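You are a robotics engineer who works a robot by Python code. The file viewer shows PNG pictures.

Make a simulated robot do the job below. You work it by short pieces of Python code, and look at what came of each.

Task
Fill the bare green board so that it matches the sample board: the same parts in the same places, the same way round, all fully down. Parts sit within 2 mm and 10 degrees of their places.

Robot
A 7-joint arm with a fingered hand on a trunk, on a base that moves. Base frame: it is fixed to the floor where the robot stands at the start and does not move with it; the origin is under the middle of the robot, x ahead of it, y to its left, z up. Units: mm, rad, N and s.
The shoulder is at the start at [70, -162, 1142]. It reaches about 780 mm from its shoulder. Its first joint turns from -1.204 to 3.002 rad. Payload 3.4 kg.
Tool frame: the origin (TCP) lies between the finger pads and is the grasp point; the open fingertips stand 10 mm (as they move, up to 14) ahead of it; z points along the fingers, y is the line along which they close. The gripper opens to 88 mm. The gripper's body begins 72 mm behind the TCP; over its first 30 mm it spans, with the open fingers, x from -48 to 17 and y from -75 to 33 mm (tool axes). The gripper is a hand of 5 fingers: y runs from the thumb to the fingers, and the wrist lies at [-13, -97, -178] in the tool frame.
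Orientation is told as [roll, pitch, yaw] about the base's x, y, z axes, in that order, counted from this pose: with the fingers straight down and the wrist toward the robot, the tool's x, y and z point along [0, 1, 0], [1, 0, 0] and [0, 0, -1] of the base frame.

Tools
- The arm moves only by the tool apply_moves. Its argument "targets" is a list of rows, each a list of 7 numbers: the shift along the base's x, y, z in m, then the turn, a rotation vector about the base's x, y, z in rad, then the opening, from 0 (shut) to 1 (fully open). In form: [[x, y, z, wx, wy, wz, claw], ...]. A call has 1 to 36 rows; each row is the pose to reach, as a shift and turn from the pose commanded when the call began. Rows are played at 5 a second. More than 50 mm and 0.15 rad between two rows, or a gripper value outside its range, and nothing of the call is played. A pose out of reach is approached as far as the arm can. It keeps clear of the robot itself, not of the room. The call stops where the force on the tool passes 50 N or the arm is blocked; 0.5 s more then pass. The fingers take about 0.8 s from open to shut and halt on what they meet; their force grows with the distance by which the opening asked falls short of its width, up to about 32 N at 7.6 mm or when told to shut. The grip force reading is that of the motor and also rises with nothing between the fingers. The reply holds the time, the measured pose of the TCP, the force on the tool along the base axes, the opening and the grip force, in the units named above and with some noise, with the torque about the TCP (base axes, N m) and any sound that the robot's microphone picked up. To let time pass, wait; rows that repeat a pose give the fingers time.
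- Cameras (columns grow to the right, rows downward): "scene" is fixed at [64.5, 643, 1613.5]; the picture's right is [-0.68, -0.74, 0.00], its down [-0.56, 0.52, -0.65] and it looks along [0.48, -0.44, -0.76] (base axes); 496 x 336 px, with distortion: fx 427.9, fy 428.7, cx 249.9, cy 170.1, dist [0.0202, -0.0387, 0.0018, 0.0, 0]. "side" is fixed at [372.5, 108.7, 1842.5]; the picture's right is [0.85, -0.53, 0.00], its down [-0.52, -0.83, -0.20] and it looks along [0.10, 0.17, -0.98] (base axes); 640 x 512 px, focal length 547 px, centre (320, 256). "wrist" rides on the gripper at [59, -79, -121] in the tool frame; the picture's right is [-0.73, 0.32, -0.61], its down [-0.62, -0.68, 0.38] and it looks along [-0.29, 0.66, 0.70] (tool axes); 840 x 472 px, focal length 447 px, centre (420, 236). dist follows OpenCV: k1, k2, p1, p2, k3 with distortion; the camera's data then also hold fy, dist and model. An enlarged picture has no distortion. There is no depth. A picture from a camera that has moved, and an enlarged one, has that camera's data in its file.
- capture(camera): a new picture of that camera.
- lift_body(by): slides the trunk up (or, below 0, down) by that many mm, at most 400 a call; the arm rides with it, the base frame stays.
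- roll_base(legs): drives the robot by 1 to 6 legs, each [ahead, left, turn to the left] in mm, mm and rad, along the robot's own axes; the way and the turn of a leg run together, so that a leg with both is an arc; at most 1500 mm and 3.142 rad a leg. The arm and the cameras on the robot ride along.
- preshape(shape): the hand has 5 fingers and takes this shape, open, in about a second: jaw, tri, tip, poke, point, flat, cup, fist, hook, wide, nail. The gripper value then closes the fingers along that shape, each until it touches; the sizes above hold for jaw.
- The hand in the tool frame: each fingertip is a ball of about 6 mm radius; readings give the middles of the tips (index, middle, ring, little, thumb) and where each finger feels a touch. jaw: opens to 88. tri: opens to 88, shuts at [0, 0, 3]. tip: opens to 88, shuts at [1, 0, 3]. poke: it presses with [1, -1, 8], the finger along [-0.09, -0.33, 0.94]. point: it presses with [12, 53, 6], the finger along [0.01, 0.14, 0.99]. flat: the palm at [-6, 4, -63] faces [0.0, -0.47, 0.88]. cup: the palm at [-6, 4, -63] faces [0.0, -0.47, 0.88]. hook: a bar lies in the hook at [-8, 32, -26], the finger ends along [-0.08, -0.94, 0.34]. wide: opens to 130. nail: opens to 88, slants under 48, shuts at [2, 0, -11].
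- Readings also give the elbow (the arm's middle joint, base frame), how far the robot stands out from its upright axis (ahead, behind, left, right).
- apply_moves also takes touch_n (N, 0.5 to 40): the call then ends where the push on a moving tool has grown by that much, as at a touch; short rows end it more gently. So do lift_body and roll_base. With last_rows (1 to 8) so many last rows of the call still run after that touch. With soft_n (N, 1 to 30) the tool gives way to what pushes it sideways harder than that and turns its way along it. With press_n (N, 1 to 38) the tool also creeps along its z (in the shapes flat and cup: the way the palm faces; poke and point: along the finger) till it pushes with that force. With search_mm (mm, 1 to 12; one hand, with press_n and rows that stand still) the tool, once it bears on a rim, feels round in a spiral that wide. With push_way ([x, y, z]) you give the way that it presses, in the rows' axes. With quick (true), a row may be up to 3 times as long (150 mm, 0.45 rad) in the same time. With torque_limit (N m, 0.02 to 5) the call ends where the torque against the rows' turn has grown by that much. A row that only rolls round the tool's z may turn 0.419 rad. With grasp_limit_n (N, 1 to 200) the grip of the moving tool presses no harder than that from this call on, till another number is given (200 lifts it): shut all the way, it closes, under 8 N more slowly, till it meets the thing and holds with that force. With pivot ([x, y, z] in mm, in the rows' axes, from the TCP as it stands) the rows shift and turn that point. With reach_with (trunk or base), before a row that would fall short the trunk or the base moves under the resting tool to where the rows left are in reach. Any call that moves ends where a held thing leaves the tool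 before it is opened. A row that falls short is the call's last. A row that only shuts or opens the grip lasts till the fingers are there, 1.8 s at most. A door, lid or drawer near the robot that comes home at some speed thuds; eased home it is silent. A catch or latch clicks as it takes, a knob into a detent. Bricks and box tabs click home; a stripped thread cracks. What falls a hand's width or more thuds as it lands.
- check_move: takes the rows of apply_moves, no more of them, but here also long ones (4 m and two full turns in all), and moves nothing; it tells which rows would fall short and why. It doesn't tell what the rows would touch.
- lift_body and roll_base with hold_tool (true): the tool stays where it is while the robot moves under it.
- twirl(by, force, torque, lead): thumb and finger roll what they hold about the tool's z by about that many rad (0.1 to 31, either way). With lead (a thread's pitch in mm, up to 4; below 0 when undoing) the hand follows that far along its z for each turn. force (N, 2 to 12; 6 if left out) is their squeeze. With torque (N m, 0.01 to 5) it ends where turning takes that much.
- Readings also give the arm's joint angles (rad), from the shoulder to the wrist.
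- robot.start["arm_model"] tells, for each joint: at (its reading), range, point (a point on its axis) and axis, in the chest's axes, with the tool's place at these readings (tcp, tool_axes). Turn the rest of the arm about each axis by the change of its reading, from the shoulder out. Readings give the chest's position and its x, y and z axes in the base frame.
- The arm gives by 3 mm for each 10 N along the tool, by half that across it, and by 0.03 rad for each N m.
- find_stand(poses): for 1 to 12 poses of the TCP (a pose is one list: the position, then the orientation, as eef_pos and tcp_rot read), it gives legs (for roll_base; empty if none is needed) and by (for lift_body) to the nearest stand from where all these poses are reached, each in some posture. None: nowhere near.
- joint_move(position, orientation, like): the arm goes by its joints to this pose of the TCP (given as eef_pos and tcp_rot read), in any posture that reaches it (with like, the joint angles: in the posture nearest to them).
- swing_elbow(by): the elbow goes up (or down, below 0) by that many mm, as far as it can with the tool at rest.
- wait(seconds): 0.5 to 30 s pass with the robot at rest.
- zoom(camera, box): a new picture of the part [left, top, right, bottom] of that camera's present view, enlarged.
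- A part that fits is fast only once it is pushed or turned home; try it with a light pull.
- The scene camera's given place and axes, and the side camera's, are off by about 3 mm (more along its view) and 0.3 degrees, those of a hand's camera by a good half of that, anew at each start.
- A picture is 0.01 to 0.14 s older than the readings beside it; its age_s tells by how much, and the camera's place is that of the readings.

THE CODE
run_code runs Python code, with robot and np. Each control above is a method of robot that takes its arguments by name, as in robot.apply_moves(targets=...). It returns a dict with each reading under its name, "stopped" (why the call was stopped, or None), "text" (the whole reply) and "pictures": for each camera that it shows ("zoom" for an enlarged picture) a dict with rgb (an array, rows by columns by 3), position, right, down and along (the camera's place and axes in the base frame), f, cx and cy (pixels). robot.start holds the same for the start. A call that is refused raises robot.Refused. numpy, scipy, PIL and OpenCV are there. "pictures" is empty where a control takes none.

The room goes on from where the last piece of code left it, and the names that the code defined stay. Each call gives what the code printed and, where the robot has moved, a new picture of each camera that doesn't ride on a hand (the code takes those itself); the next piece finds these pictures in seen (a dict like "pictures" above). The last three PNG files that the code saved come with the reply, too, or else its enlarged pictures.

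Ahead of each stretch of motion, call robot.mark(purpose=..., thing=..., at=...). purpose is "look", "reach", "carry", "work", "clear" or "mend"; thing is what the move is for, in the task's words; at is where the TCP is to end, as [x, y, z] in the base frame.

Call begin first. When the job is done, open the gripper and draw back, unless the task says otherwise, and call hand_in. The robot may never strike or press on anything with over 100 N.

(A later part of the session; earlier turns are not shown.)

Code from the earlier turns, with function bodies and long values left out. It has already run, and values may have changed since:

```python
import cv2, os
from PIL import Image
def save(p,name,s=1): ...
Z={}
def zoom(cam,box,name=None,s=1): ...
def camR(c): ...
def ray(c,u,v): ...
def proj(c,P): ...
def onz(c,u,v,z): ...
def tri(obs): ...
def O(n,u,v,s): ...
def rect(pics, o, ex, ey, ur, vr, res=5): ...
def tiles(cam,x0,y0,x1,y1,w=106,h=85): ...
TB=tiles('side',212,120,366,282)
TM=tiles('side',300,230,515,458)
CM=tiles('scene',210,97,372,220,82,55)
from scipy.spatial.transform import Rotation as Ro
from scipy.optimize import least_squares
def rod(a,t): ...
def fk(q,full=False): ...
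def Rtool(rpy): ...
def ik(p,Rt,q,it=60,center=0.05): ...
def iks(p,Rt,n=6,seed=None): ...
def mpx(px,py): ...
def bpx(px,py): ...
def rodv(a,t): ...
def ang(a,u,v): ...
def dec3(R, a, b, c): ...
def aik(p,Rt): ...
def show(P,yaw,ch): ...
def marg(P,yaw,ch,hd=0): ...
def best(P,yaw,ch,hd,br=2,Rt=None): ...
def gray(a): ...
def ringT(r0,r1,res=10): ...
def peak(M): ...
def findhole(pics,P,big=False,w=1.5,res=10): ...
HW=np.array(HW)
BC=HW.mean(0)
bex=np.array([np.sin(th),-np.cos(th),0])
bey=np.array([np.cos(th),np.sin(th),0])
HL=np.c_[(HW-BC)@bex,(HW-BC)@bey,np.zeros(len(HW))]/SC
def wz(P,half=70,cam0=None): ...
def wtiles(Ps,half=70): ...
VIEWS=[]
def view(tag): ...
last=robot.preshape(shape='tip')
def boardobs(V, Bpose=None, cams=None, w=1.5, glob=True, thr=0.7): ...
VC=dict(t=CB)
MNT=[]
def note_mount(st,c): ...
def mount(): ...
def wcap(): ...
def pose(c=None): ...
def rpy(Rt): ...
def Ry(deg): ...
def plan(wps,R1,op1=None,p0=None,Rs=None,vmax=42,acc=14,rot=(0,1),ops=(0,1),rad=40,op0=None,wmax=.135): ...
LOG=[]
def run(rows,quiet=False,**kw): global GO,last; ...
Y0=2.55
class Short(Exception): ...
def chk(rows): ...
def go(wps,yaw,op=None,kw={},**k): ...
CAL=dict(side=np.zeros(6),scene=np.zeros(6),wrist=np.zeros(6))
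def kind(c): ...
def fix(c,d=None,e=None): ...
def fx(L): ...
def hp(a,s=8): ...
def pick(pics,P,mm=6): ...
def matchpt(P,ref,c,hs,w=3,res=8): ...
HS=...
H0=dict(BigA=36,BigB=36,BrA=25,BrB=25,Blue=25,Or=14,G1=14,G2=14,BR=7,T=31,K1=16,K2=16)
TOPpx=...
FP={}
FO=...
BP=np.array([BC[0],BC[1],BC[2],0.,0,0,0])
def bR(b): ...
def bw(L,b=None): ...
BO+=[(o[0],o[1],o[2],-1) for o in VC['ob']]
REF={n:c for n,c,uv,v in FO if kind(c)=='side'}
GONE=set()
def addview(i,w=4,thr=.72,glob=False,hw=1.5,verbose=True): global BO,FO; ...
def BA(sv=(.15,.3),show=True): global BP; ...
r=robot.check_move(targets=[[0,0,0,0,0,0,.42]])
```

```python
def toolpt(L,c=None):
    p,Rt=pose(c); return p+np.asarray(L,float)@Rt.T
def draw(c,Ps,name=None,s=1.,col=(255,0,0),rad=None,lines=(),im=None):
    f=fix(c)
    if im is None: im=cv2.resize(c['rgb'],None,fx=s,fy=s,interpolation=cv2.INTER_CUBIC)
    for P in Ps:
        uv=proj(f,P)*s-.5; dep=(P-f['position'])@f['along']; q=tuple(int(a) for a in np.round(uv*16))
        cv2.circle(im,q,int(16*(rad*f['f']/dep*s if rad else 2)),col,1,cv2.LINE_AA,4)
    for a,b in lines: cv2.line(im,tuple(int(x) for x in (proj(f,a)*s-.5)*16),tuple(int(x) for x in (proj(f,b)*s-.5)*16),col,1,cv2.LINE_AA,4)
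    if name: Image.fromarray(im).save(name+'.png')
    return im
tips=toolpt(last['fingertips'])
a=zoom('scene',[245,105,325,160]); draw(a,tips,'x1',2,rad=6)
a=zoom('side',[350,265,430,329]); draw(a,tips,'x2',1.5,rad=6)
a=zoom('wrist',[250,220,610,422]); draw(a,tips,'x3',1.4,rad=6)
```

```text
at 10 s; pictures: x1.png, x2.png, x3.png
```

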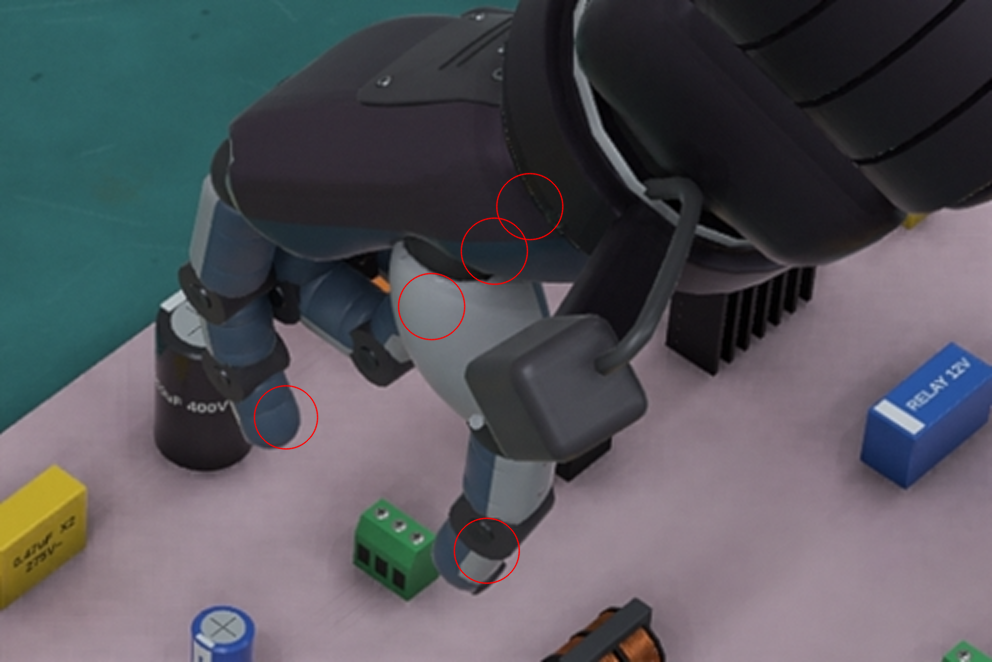

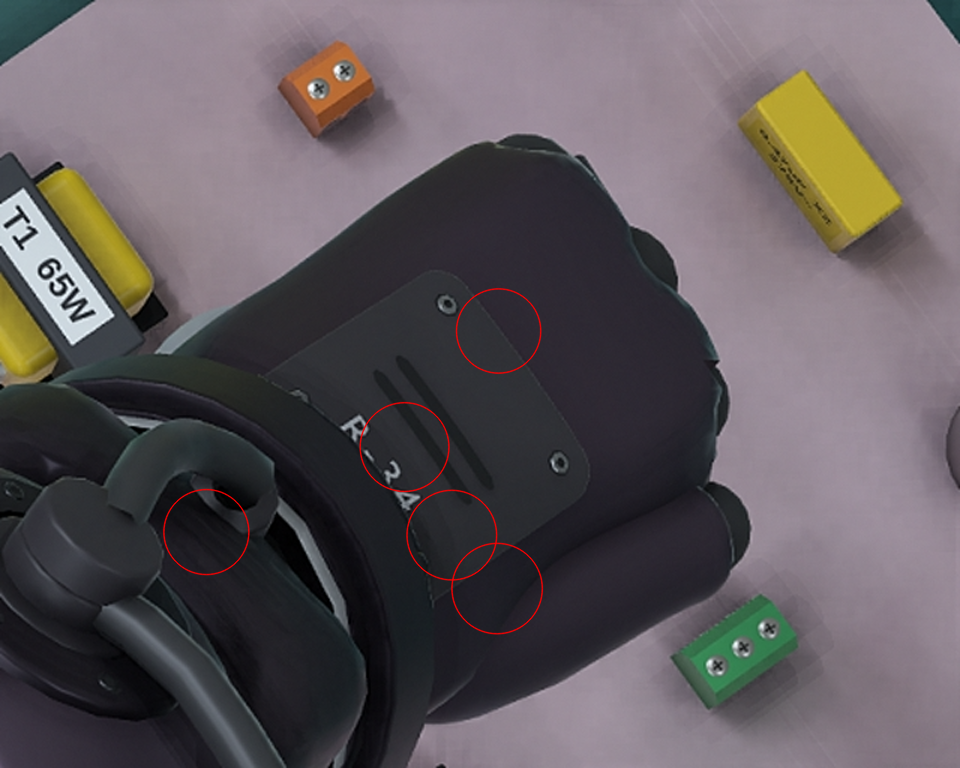

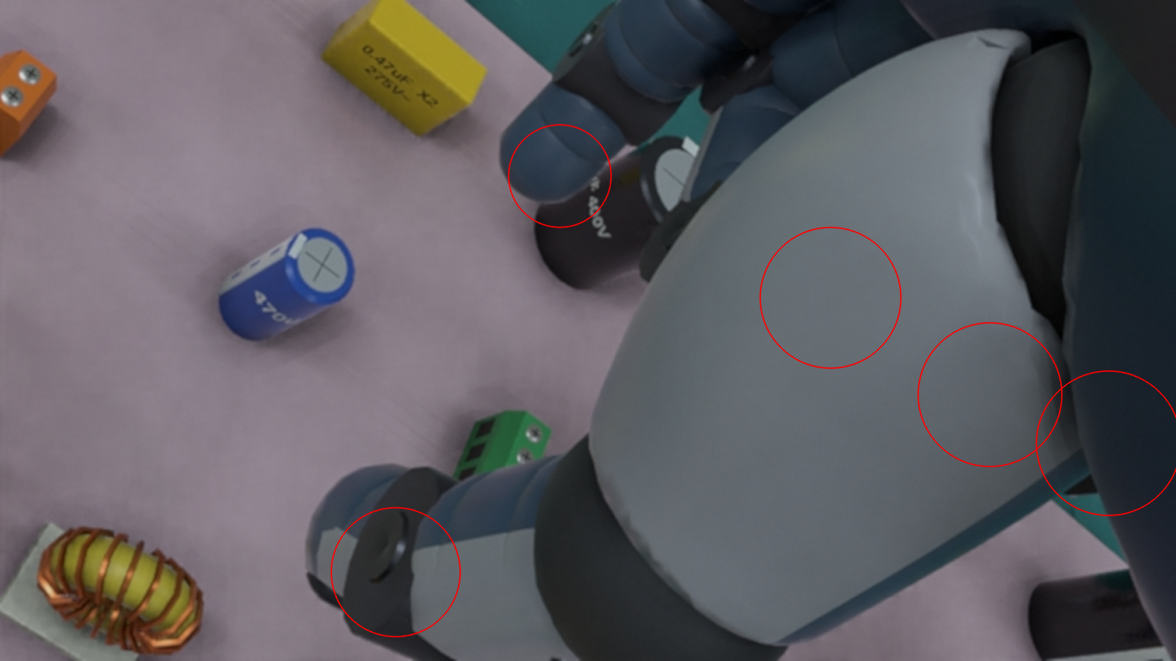

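```python
def grid(im,step=50):
    im=im.copy()
    for x in range(0,im.shape[1],step): cv2.line(im,(x,0),(x,6),(255,255,0),1); cv2.putText(im,str(x),(x+2,16),0,.35,(255,255,0),1)
    for y in range(0,im.shape[0],step): cv2.line(im,(0,y),(6,y),(255,255,0),1); cv2.putText(im,str(y),(8,y+4),0,.35,(255,255,0),1)
    return im
ti=wz(tips[0]); tt=wz(tips[4]); draw(ti,tips[:1],'x1',1,rad=6); draw(tt,tips[4:],'x2',1,rad=6)
a=zoom('scene',[255,128,297,156]); sc_t=a; draw(a,tips[[0,4]],'x3',2,rad=6)
```

```text
at 10 s; pictures: x1.png, x2.png, x3.png
```

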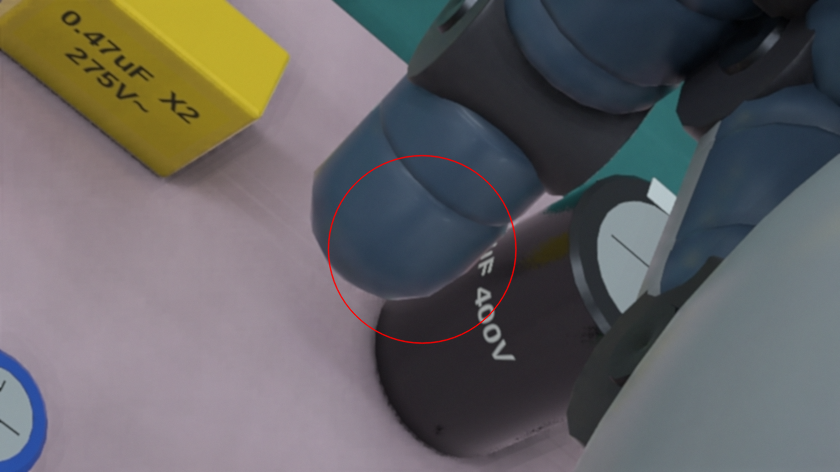

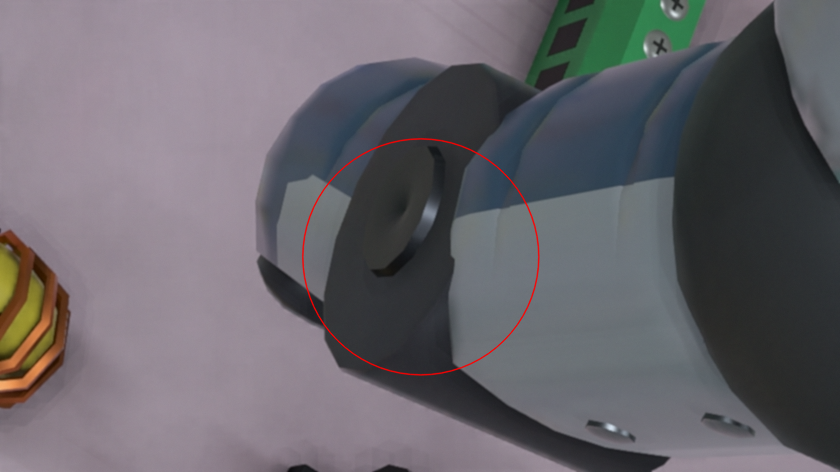

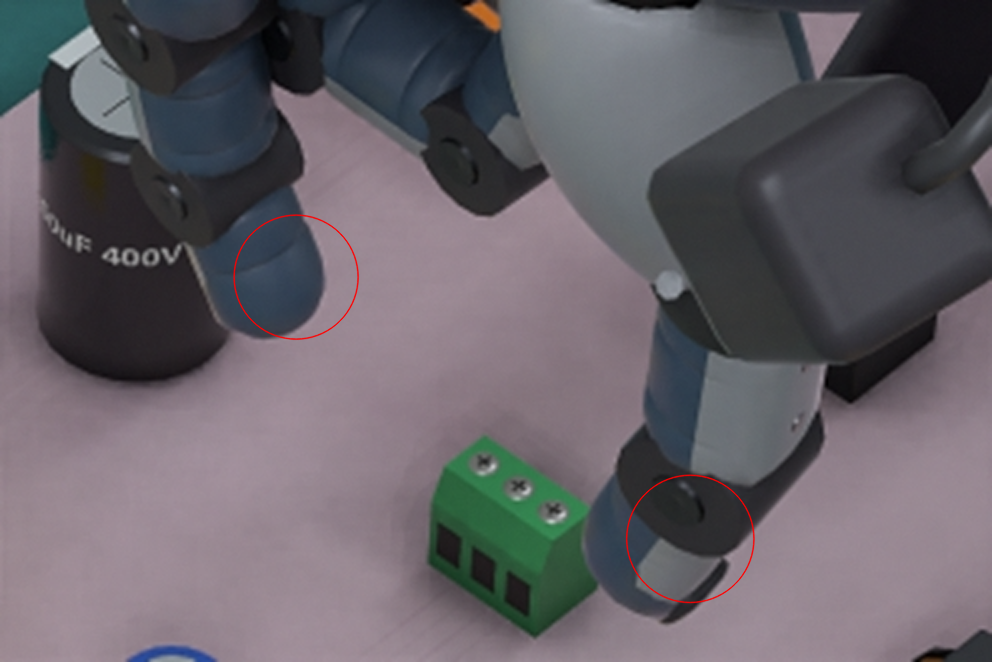

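```python
RM=mount()[1]; TMN=np.array([59,-79.3,-120.7])
def mount(): return TMN,RM
XO=[]
tips=toolpt(last['fingertips'])
XO+=[(tips[0],ti,np.array([400.5,208.5]),.2),(tips[4],tt,np.array([403.5,207.5]),.25),(tips[0],sc_t,np.array([266,279])/2,.6),(tips[4],sc_t,np.array([661,540])/2,.6)]
V=VIEWS[2]; t2=toolpt([[0.4,48.4,2.2],[-0.4,-50.5,1.2]],V['c']); XO+=[(t2[0],Z['x2'],np.array([412,277])/1.5,1.)]
def BA(sv=(.35,.6),show=True):
    global BP,EV
    names=list(FP); vs=sorted({o[3] for o in BO+FO}-{-1}); nv=len(vs); vi={v:k for k,v in enumerate(vs)}
    x0=np.r_[CAL['side'],CAL['scene'],CAL['wrist'],BP,np.ravel([FP[n] for n in names]),np.zeros(6*nv)]; o1=25+3*len(names)
    ob=BO+FO+[(0,o[1],o[2],-1) for o in XO]; nb=len(BO); ko=np.array([['side','scene','wrist'].index(kind(o[1])) for o in ob]); vo=np.array([vi.get(o[3],nv) for o in ob])
    Rc=np.array([camR(o[1]) for o in ob]); Pc=np.array([o[1]['position'] for o in ob]); xy=np.array([(o[2]-[o[1]['cx'],o[1]['cy']])/o[1]['f'] for o in ob])
    hi=np.array([o[0] for o in BO]); fi=np.array([names.index(o[0]) for o in FO]); XP=np.array([o[0] for o in XO]); sg=np.r_[np.full(nb,.1),np.full(len(FO),.08),[o[3] for o in XO]][:,None]
    def res(x,raw=False):
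        d=x[:18].reshape(3,6)[ko]+np.r_[x[o1:].reshape(-1,6),np.zeros((1,6))][vo]
        P=np.r_[bw(HL[hi],x[18:25]),x[25:o1].reshape(-1,3)[fi],XP]
        q=Ro.from_rotvec(d[:,3:]/1000).apply(np.einsum('nij,nj->ni',Rc,P-Pc)-d[:,:3]); r=q[:,:2]-xy*q[:,2:]
        if raw: return r
        r=r/sg; r=r/(1+(r**2).sum(1,keepdims=True)/9)**.3
        return np.r_[r.ravel(),x[:18]/np.array([3,3,5,5,5,5]*2+[1.7,1.7,2.8,3,3,3]),x[22:24]/.3,x[24]/1.,(x[o1:].reshape(-1,6)/np.repeat(sv,3)).ravel()]
    s=least_squares(res,x0,method='lm'); x=s.x; sd=np.sqrt(np.diag(np.linalg.inv(s.jac.T@s.jac)))
    CAL['side'],CAL['scene'],CAL['wrist']=x[:18].reshape(3,6); BP=x[18:25]; EV={v:x[o1+6*k:o1+6*k+6] for v,k in vi.items()}
    for k,n in enumerate(names): FP[n]=x[25+3*k:28+3*k]
    r=res(x,True)
    if show:
        for k,n in enumerate(CAL): print(n,CAL[n],'+-',sd[6*k:6*k+6])
        print('board',BP,'+-',sd[18:25]); print('rms',np.sqrt((r[:nb]**2).mean()),np.sqrt((r[nb:-len(XO)]**2).mean()),'X',r[-len(XO):].ravel())
        if show>1:
            for v in EV: print(VIEWS[v]['tag'],EV[v])
            for k,n in enumerate(names): print(n,FP[n],sd[25+3*k:28+3*k])
    return r
r=BA(show=2)
```

```text
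side [ 0.6  -1.25  3.84  0.36  0.29  2.74] +- [0.95 0.86 0.67 0.81 0.9  0.82]
scene [-0.62 -2.13  2.86  2.43 -1.68 -1.82] +- [0.63 0.5  0.75 0.5  0.69 0.74]
wrist [ 0.12  2.27  0.52  1.24 -2.73  0.75] +- [0.19 0.22 0.69 0.62 0.55 0.7 ]
board [490.59 410.7  823.77   2.76   0.02  -0.    -0.93] +- [0.54 0.37 0.65 0.84 0.28 0.28 0.63]
rms 0.01791312435798148 0.022109162878565403 X [ 0.26  0.24 -0.16 -0.01  0.05  0.28 -0.03  0.38 -0.99 -1.89]
start [ 0.1   0.04  0.8  -0.39 -0.12  0.77]
rolled [-0.54 -0.8  -0.39 -0.72  0.43 -0.9 ]
tip [ 0.03  0.14 -0.1   0.3  -0.45 -0.88]
mid [-0.13  0.14 -0.05  0.71  0.14  0.71]
mid2 [ 0.27  0.09 -0.18 -0.11  0.06  0.34]
BigA [618.83  93.89 844.87] [0.5  0.49 0.66]
BigB [626.92 -68.05 845.  ] [0.52 0.57 0.68]
BrA [448.61 139.13 834.98] [0.44 0.39 0.65]
BrB [624.34 -14.08 834.93] [0.51 0.54 0.67]
Blue [560.37 144.87 834.95] [0.48 0.44 0.66]
Or [557.6  198.89 823.75] [0.49 0.43 0.66]
G1 [562.87  91.11 823.92] [0.48 0.46 0.67]
G2 [453.74  31.72 824.2 ] [0.44 0.43 0.68]
BR [565.37  37.33 818.09] [0.48 0.48 0.67]
T [501.66 196.03 841.21] [0.47 0.39 0.65]
K1 [512.48 -19.76 826.12] [0.47 0.48 0.68]
K2 [446.1  193.4  826.11] [0.45 0.37 0.65]
at 10 s; pictures: none, as the robot has not moved
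```

```python
YB=Y0+np.degrees(BP[3]/1000); print('board yaw',YB)
ex,ey=bR(BP)[:,0].copy(),bR(BP)[:,1].copy(); ex[2]=ey[2]=0; ez=np.array([0,0,1.])
for nm,a,b in [('c1',O('mat',92,159,1),O('m6',456,655,2)),('c2',O('mat',311,9,1),O('m6',85,366,2)),('c3',O('mat',331,501,1),O('m6',909,243,2))]:
    print(nm,tri([(fix(a[0]),*a[1:]),(fix(b[0]),*b[1:])]))
ZM=810.5
def sheet(items,pics,name,hs=22,res=10,cols=4):
    ims=[]
    for n,P in items:
        c=pick(pics,P,1); im=rect([fix(c)],P,ex,ey,[-hs,hs],[-hs,hs],res).copy(); m=hs*res
        for k in range(-hs//5*5,hs+1,5):
            x=m+k*res; l=10 if k%10==0 else 5
            cv2.line(im,(x,0),(x,l),(255,0,0),1);cv2.line(im,(0,x),(l,x),(255,0,0),1)
        cv2.drawMarker(im,(m,m),(255,0,0),cv2.MARKER_CROSS,14,1); cv2.putText(im,n,(14,28),0,.6,(255,255,0),1); ims.append(im)
    while len(ims)%cols: ims.append(np.zeros_like(ims[0]))
    Image.fromarray(np.vstack([np.hstack(ims[i:i+cols]) for i in range(0,len(ims),cols)])).save(name+'.png')
sheet([(n,FP[n]) for n in FP],TM,'x1',hs=18)
# the parts without a textured top
G=dict(W=((165,243),821.5),Xa=((376,214),829.5),Xb=((1250,402),829.5),Tor=((397,664),835),Ch=((612,655),835),F=((1053,864),821.5),H1=((1044,410),841),H2=((1298,847),841))
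GP={}
for n,(px,z) in G.items():
    P=np.r_[mpx(*px),830]; c=pick(TM,P); GP[n]=onz(fix(c),*proj(c,P),z)
sheet(GP.items(),TM,'x2',hs=20); sheet(GP.items(),CM,'x3',hs=20)
```

```text
board yaw 2.7083855708114024
c1 (array([412.33, 224.5 , 810.06]), [np.float64(0.762870437088228), np.float64(0.7628704370883879)])
c2 (array([643.55, 235.61, 808.95]), [np.float64(0.37880410039372353), np.float64(0.378804100393697)])
c3 (array([ 430.44, -111.36,  810.78]), [np.float64(0.4956253384917852), np.float64(0.49562533849184476)])
at 10 s; pictures: x1.png, x2.png, x3.png
```

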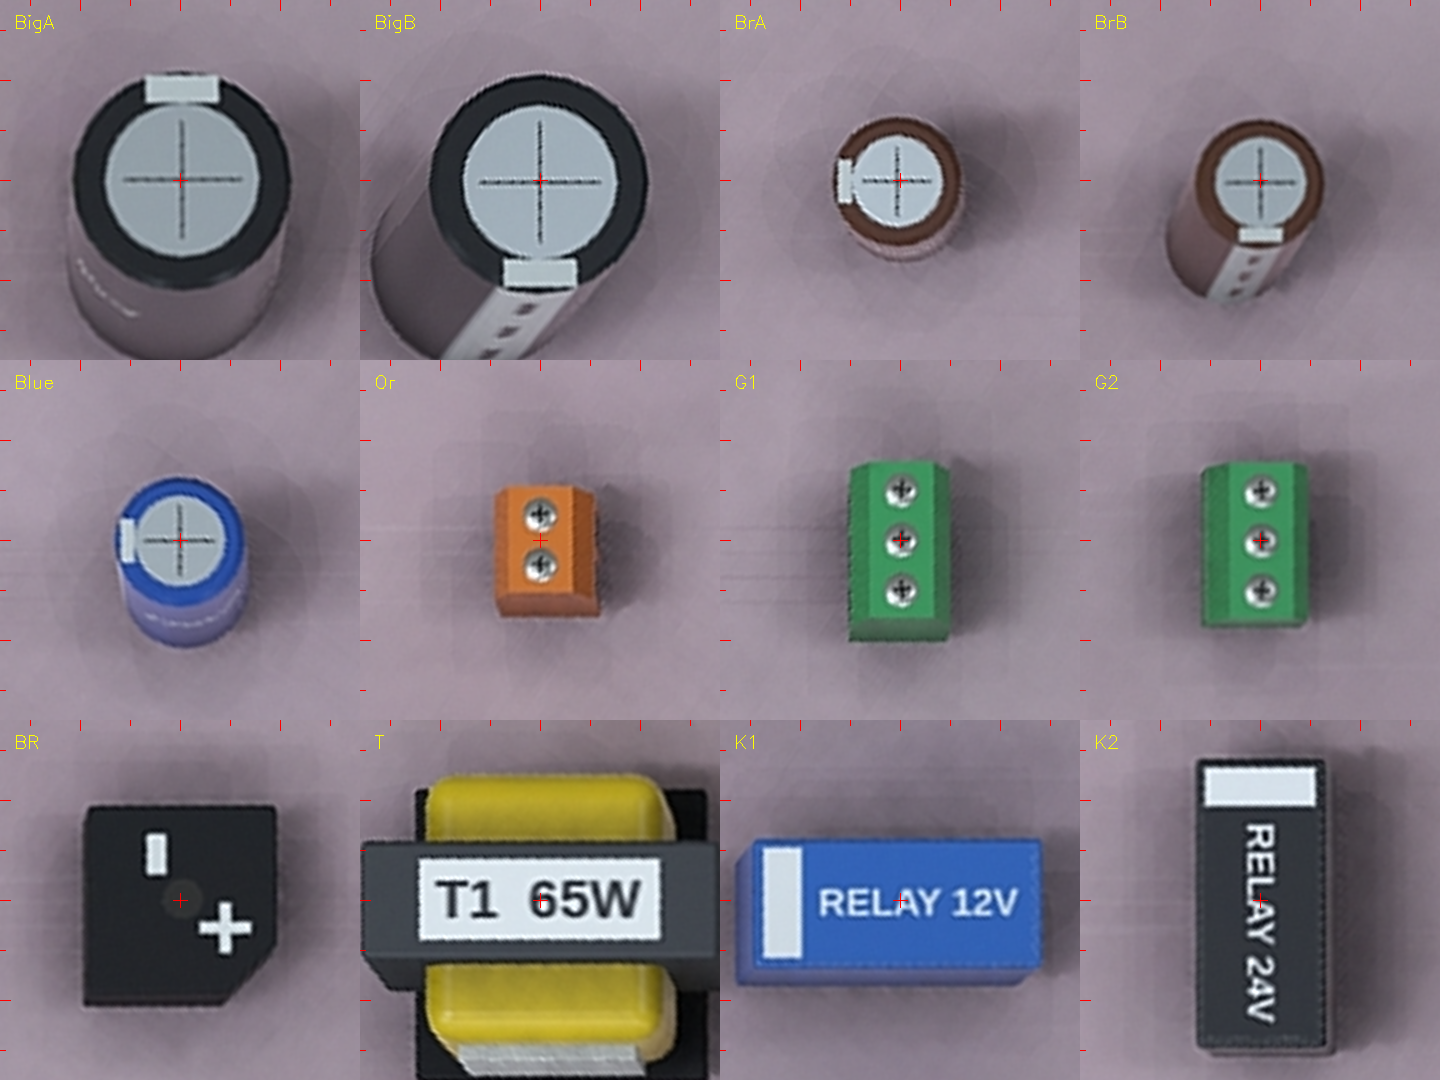

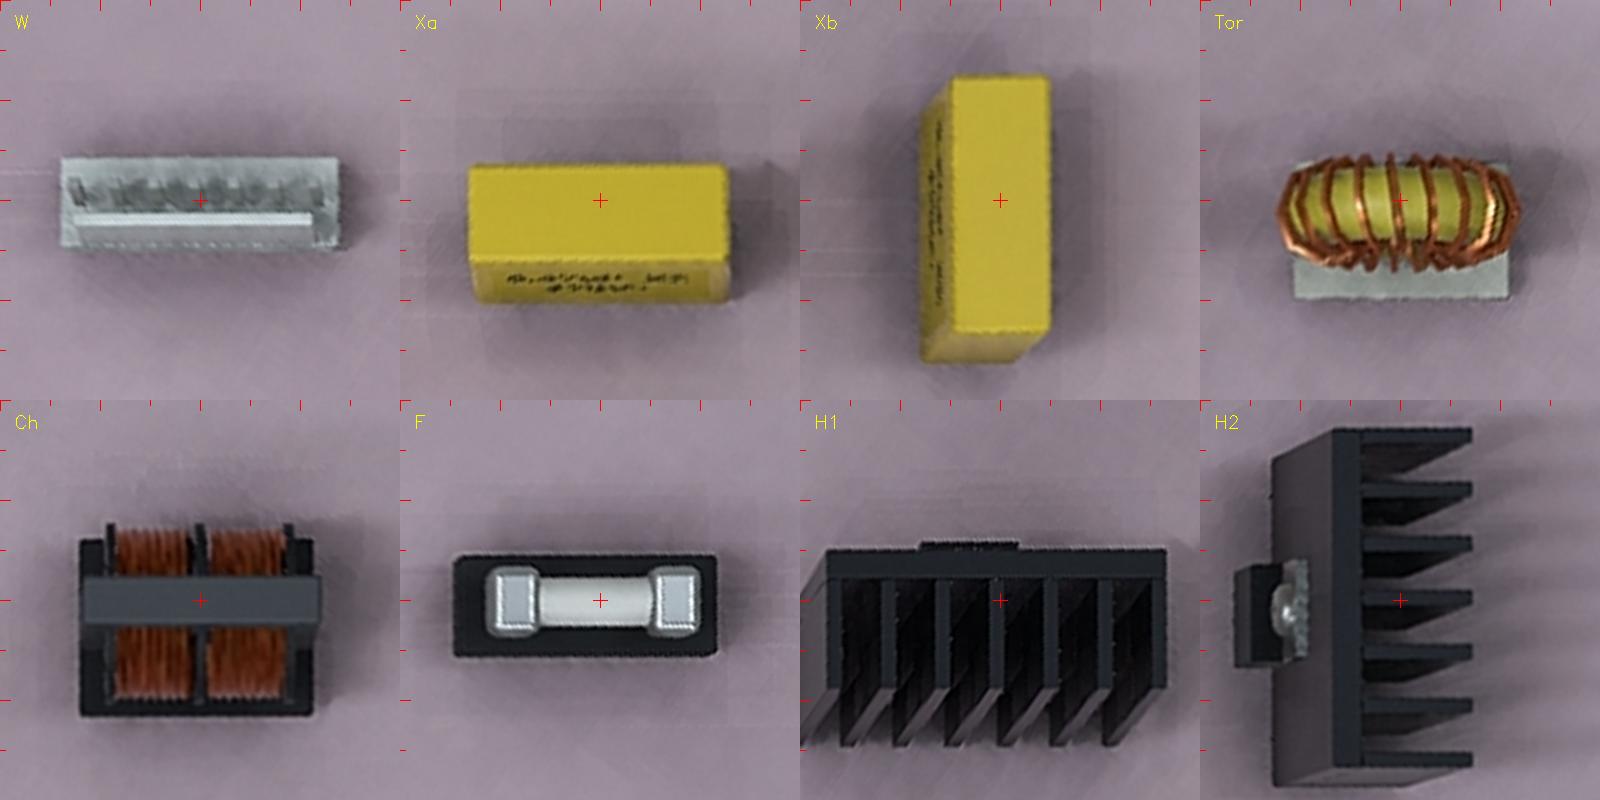

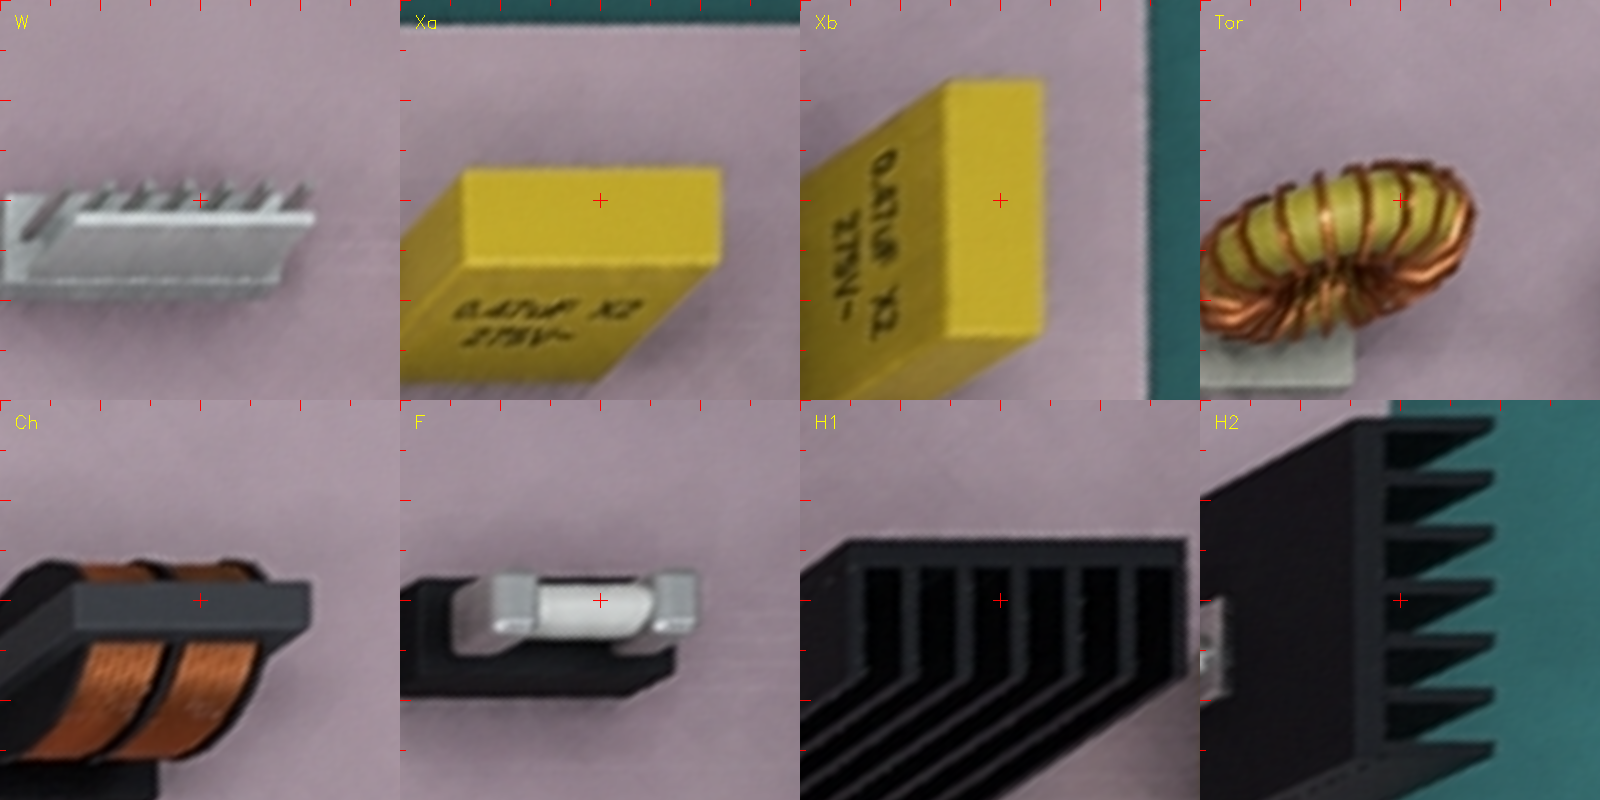

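```python
ZM=810.0
OFF=dict(BigA=(.25,0),BigB=(0,-.2),BrA=(-.25,-.15),BrB=(.1,-.3),Blue=(-.05,-.1),Or=(0,0),G1=(.1,-.1),G2=(.1,-.1),BR=(.2,.1),T=(0,.05),K1=(-.1,-.3),K2=(0,-.3))
def cell(n,px,py):
    i=list(GP).index(n); return GP[n]+ex*(px-200-400*(i%4))/10+ey*(200+400*(i//4)-py)/10
GO2=dict(W=((193,219),(195,219)),Xa=((598.5,213),(592,217)),Xb=((1001.5,204),(995.5,208)),Ch=((202.5,599),(192.5,605)),F=((597,601),(595.5,600)),H1=((997,618.5),(1016.5,608)),H2=((1402.5,597.5),(1423.5,587.5)),Tor=((1509,298),(1354,386)))
for n,(a,b) in GO2.items():
    ca,cb=pick(TM,GP[n],1),pick(CM,GP[n],1); ua,ub=proj(fix(ca),cell(n,*a)),proj(fix(cb),cell(n,*b))
    FP[n],e=tri([(fix(ca),*ua),(fix(cb),*ub)]); FO+=[(n,ca,ua,-1),(n,cb,ub,-1)]; print(n,FP[n],np.round(e,2))
    if n in('Xa','Xb','Ch','H1','H2','F'): REF[n]=ca; OFF[n]=(0,0)
HS.update(Xa=(13.5,5.5),Xb=(5.5,13.5),Ch=(12.3,2.8),H1=(17.5,7.5),H2=(7.5,17.5),F=(10.5,3))
c=fix(pick(TM,GP['W'],1)); Wb=onz(c,*proj(c,cell('W',200,201.5)),813); OFF['W']=((Wb-FP['W'])@ex,(Wb-FP['W'])@ey)
c=fix(pick(TM,GP['Tor'],1)); Tb=onz(c,*proj(c,cell('Tor',1401.5,230)),FP['Tor'][2]); OFF['Tor']=((Tb-FP['Tor'])@ex,(Tb-FP['Tor'])@ey); print(OFF['W'],OFF['Tor'])
def mpos(n): P=FP[n]+ex*OFF[n][0]+ey*OFF[n][1]; P[2]=ZM; return P
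o=mpos('K2')
for n in FP: print('%5s'%n,mpos(n),'grid %.2f %.2f'%((mpos(n)-o)@ex,(mpos(n)-o)@ey))
```

```text
W [609.71 201.32 821.73] [0.05 0.05]
Xa [616.17 147.6  828.56] [0. 0.]
Xb [570.75 -70.85 828.66] [0.03 0.03]
Ch [507.05  88.18 833.57] [0.02 0.02]
F [456.31 -22.45 821.39] [0.08 0.08]
H1 [564.27 -17.16 843.58] [0.02 0.02]
H2 [459.13 -80.32 843.71] [0.03 0.03]
Tor [497.88 130.88 812.11] [0.01 0.01]
(np.float64(-0.009051193313032365), np.float64(3.867248841006464)) (np.float64(-10.98823146844398), np.float64(6.942823254482785))
 BigA [618.84  93.64 810.  ] grid 107.81 168.14
 BigB [626.72 -68.06 810.  ] grid 269.70 168.37
  BrA [448.45 139.37 810.  ] grid 54.07 0.10
  BrB [624.05 -14.19 810.  ] grid 215.76 168.24
 Blue [560.27 144.92 810.  ] grid 53.82 112.06
   Or [557.6  198.89 810.  ] grid -0.22 111.94
   G1 [562.78  91.01 810.  ] grid 107.79 112.01
   G2 [453.65  31.61 810.  ] grid 161.96 0.20
   BR [565.48  37.14 810.  ] grid 161.72 112.16
    T [501.71 196.03 810.  ] grid -0.00 55.98
   K1 [512.18 -19.68 810.  ] grid 215.96 56.24
   K2 [445.8  193.38 810.  ] grid 0.00 0.00
    W [613.57 201.51 810.  ] grid -0.19 167.97
   Xa [616.17 147.6  810.  ] grid 53.78 168.02
   Xb [570.75 -70.85 810.  ] grid 269.84 112.32
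   Ch [507.05  88.18 810.  ] grid 107.98 56.21
    F [456.31 -22.45 810.  ] grid 216.08 0.30
   H1 [564.27 -17.16 810.  ] grid 215.91 108.39
   H2 [459.13 -80.32 810.  ] grid 274.03 0.39
  Tor [504.3  142.18 810.  ] grid 53.91 56.01
at 10 s; pictures: none, as the robot has not moved
```

```python
P=mpos('K1'); robot.mark(purpose='reach',thing='blue relay K1',at=[*P[:2],822])
go([[P[0]+1,P[1]+25,880],[P[0]+1,P[1],842]],YB,.3,rad=50)
c=view('K1hover'); save(c,'w1.png'); addview(len(VIEWS)-1); print(last['fingertips'],last['eef_pos'])
tips=toolpt(last['fingertips']); a=wz(np.r_[P[:2],830],110); draw(a,tips[[0,4]],'x1',1.4,rad=6)
```

```text
t12.3 8 rows p [510.11 -18.35 840.65] rpy [0.25 0.07 2.79] F [0.4, 0.5, -0.5] op 25.8 g 0.2  
K1hover BrB[ 0.9 -0.1] G1[0.3 0.1] BR[ 0.4 -0. ] K1[ 0.3 -0.3] 
[[0.0, 18.4, 3.9], [-7.3, -3.3, -39.0], [-20.7, -6.3, -46.5], [-29.9, -6.3, -51.4], [0.6, -19.6, 1.8]] [510.0, -18.7, 841.5]
at 12 s; pictures: scene, side, w1.png, x1.png
```

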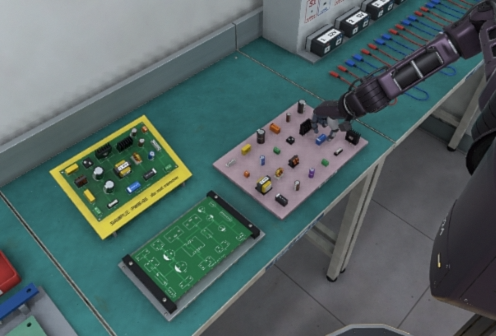

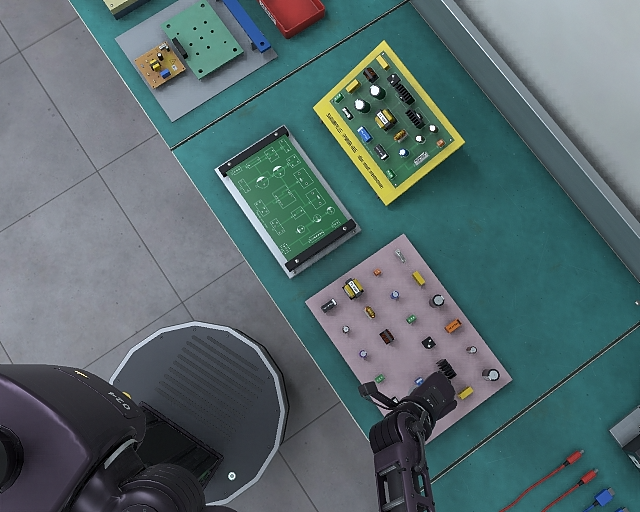

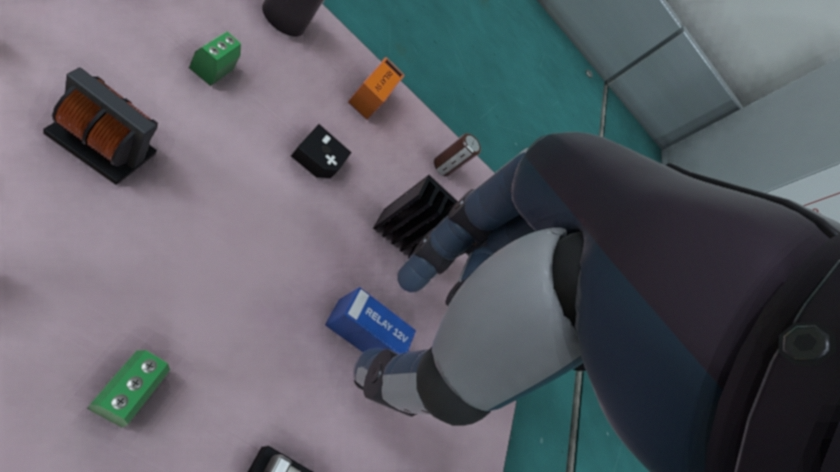

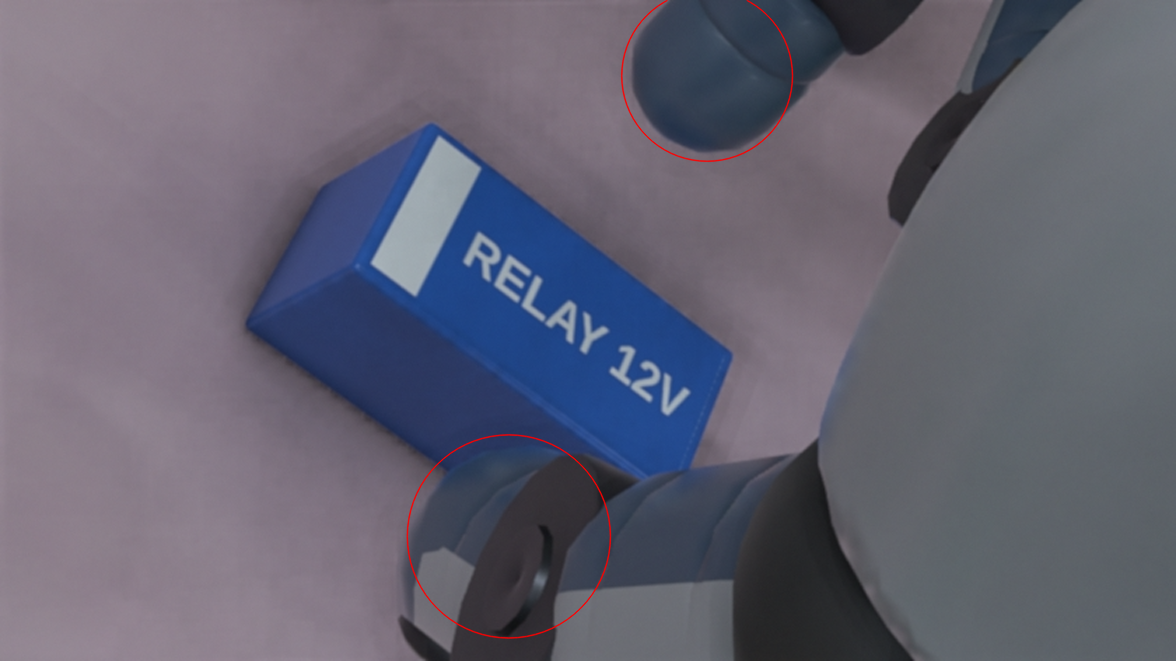

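```python
PC=np.array([0.3,0.2,3.])
tgt=np.r_[mpos('K1')[:2],ZM+10.5]-Ry(YB)@PC-np.array([.3,-.3,0]); print(tgt)
go([tgt+[0,0,9],tgt],YB,.3,acc=6,rad=8)
c=wcap(); a=wz(toolpt(PC),110); draw(a,toolpt(last['fingertips'])[[0,4]],'x1',1.4,rad=6); print(last['fingertips'])
```

```text
[511.69 -19.69 823.5 ]
t13.4 4 rows p [512.04 -18.9  824.06] rpy [0.26 0.56 2.34] F [-0.3, -0.9, 0.8] op 25.8 g 0.0  
[[0.0, 18.4, 3.9], [-7.3, -3.3, -39.0], [-20.7, -6.3, -46.5], [-29.9, -6.3, -51.4], [0.6, -19.6, 1.8]]
at 13 s; pictures: scene, side, x1.png
```

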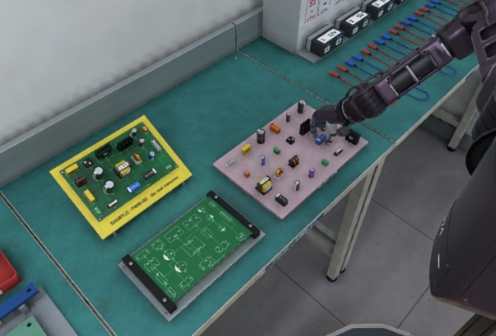

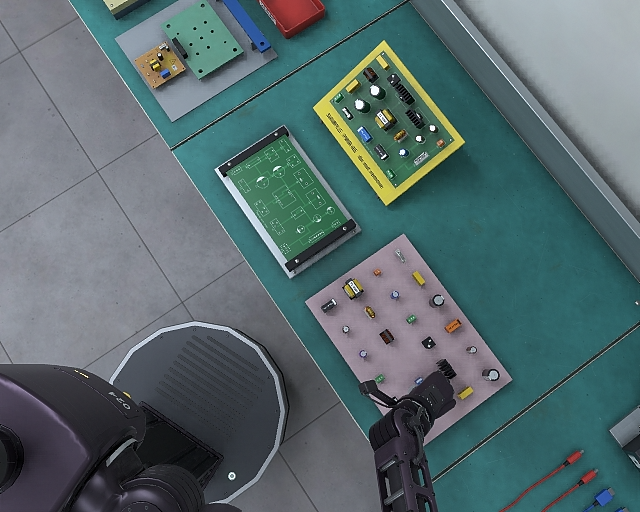

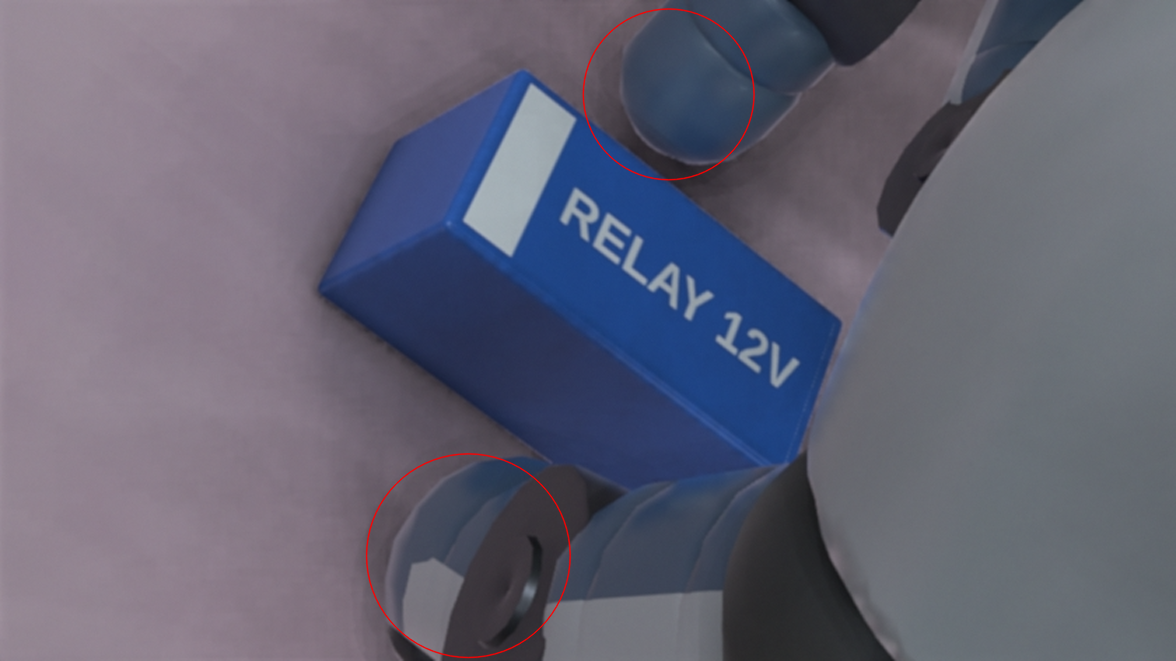

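```python
print(LOG[-1][1]['position'],a['position'],a['age_s'],last['eef_pos'],last['tcp_rot'])
for i in range(4):
    c=wcap(); p,Rt=pose(c); print(c['position'],p,np.degrees(rpy(Rt)),c['age_s'])
a=wz(toolpt(PC),110); draw(a,toolpt(last['fingertips'],a)[[0,4]],'x1',1.4,rad=6)
```

```text
[431.6  36.3 945.8] [431.6  36.3 945.8] 0.037 [512.7, -20.4, 826.6] [-0.01, -0.005, 0.039]
[431.6  36.3 945.8] [512.04 -18.9  824.06] [0.26 0.56 2.34] 0.037
[431.6  36.3 945.8] [512.04 -18.9  824.06] [0.26 0.56 2.34] 0.037
[431.6  36.3 945.8] [512.04 -18.9  824.06] [0.26 0.56 2.34] 0.037
[431.6  36.3 945.8] [512.04 -18.9  824.06] [0.26 0.56 2.34] 0.037
at 13 s; pictures: x1.png
```

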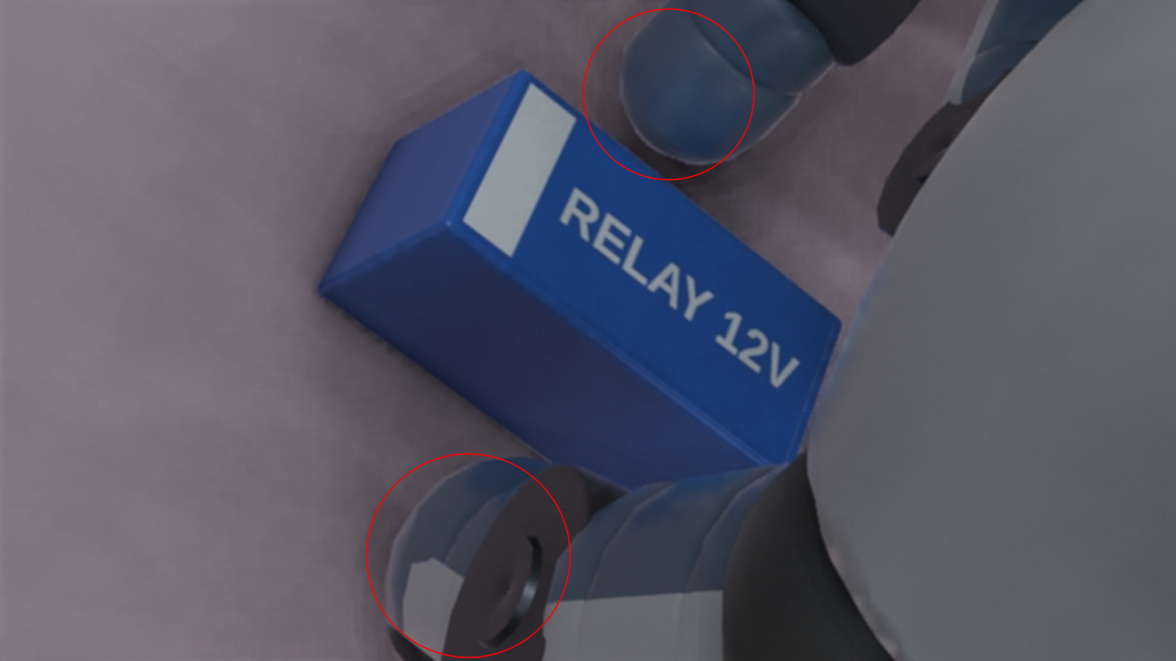

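```python
c=wcap(); A=VIEWS[-1]['c']['rgb']; B=c['rgb']
Image.fromarray(np.dstack([A[...,1],B[...,1],B[...,1]])).resize((1260,708),Image.LANCZOS).save('x1.png')
print(last['text'])
zoom('scene',[295,108,355,148],'x2',2); save(wz(np.r_[mpos('H1')[:2],840],90),'x3.png',1.3)
```

```text
time_s: 13.4
eef_pos: [512.7, -20.4, 826.6]
tcp_rot: [-0.01, -0.005, 0.039]
ft_force: [-0.3, -0.9, 0.8]
moment: [0.0, -0.01, 0.03]
opening: 25.8
grasp_force: 0.0
shape: tip
fingertips: [[0.0, 18.4, 3.9], [-7.3, -3.3, -39.0], [-20.7, -6.3, -46.5], [-29.9, -6.3, -51.4], [0.6, -19.6, 1.8]]
joint angles: [1.583, 1.518, -2.363, 2.005, 0.279, -0.74, 1.674]
elbow: [297.6, -186.9, 1183.6]
joints allow a turn about the tool's z of: [1.92, -0.349]
trunk travel left (down, up): [-686.0, 254.0]
robot x, y, heading: [-0.3, 186.0, 0.446]
stands out: [412.0, 261.0, 261.0, 535.0]
chest position: [4.3, 183.8, 1198.0]
chest axes: [[0.9026, 0.4304, -0.0001], [-0.4304, 0.9026, 0.0024], [0.0011, -0.0021, 1.0]]
at 13 s; pictures: x1.png, x2.png, x3.png
```

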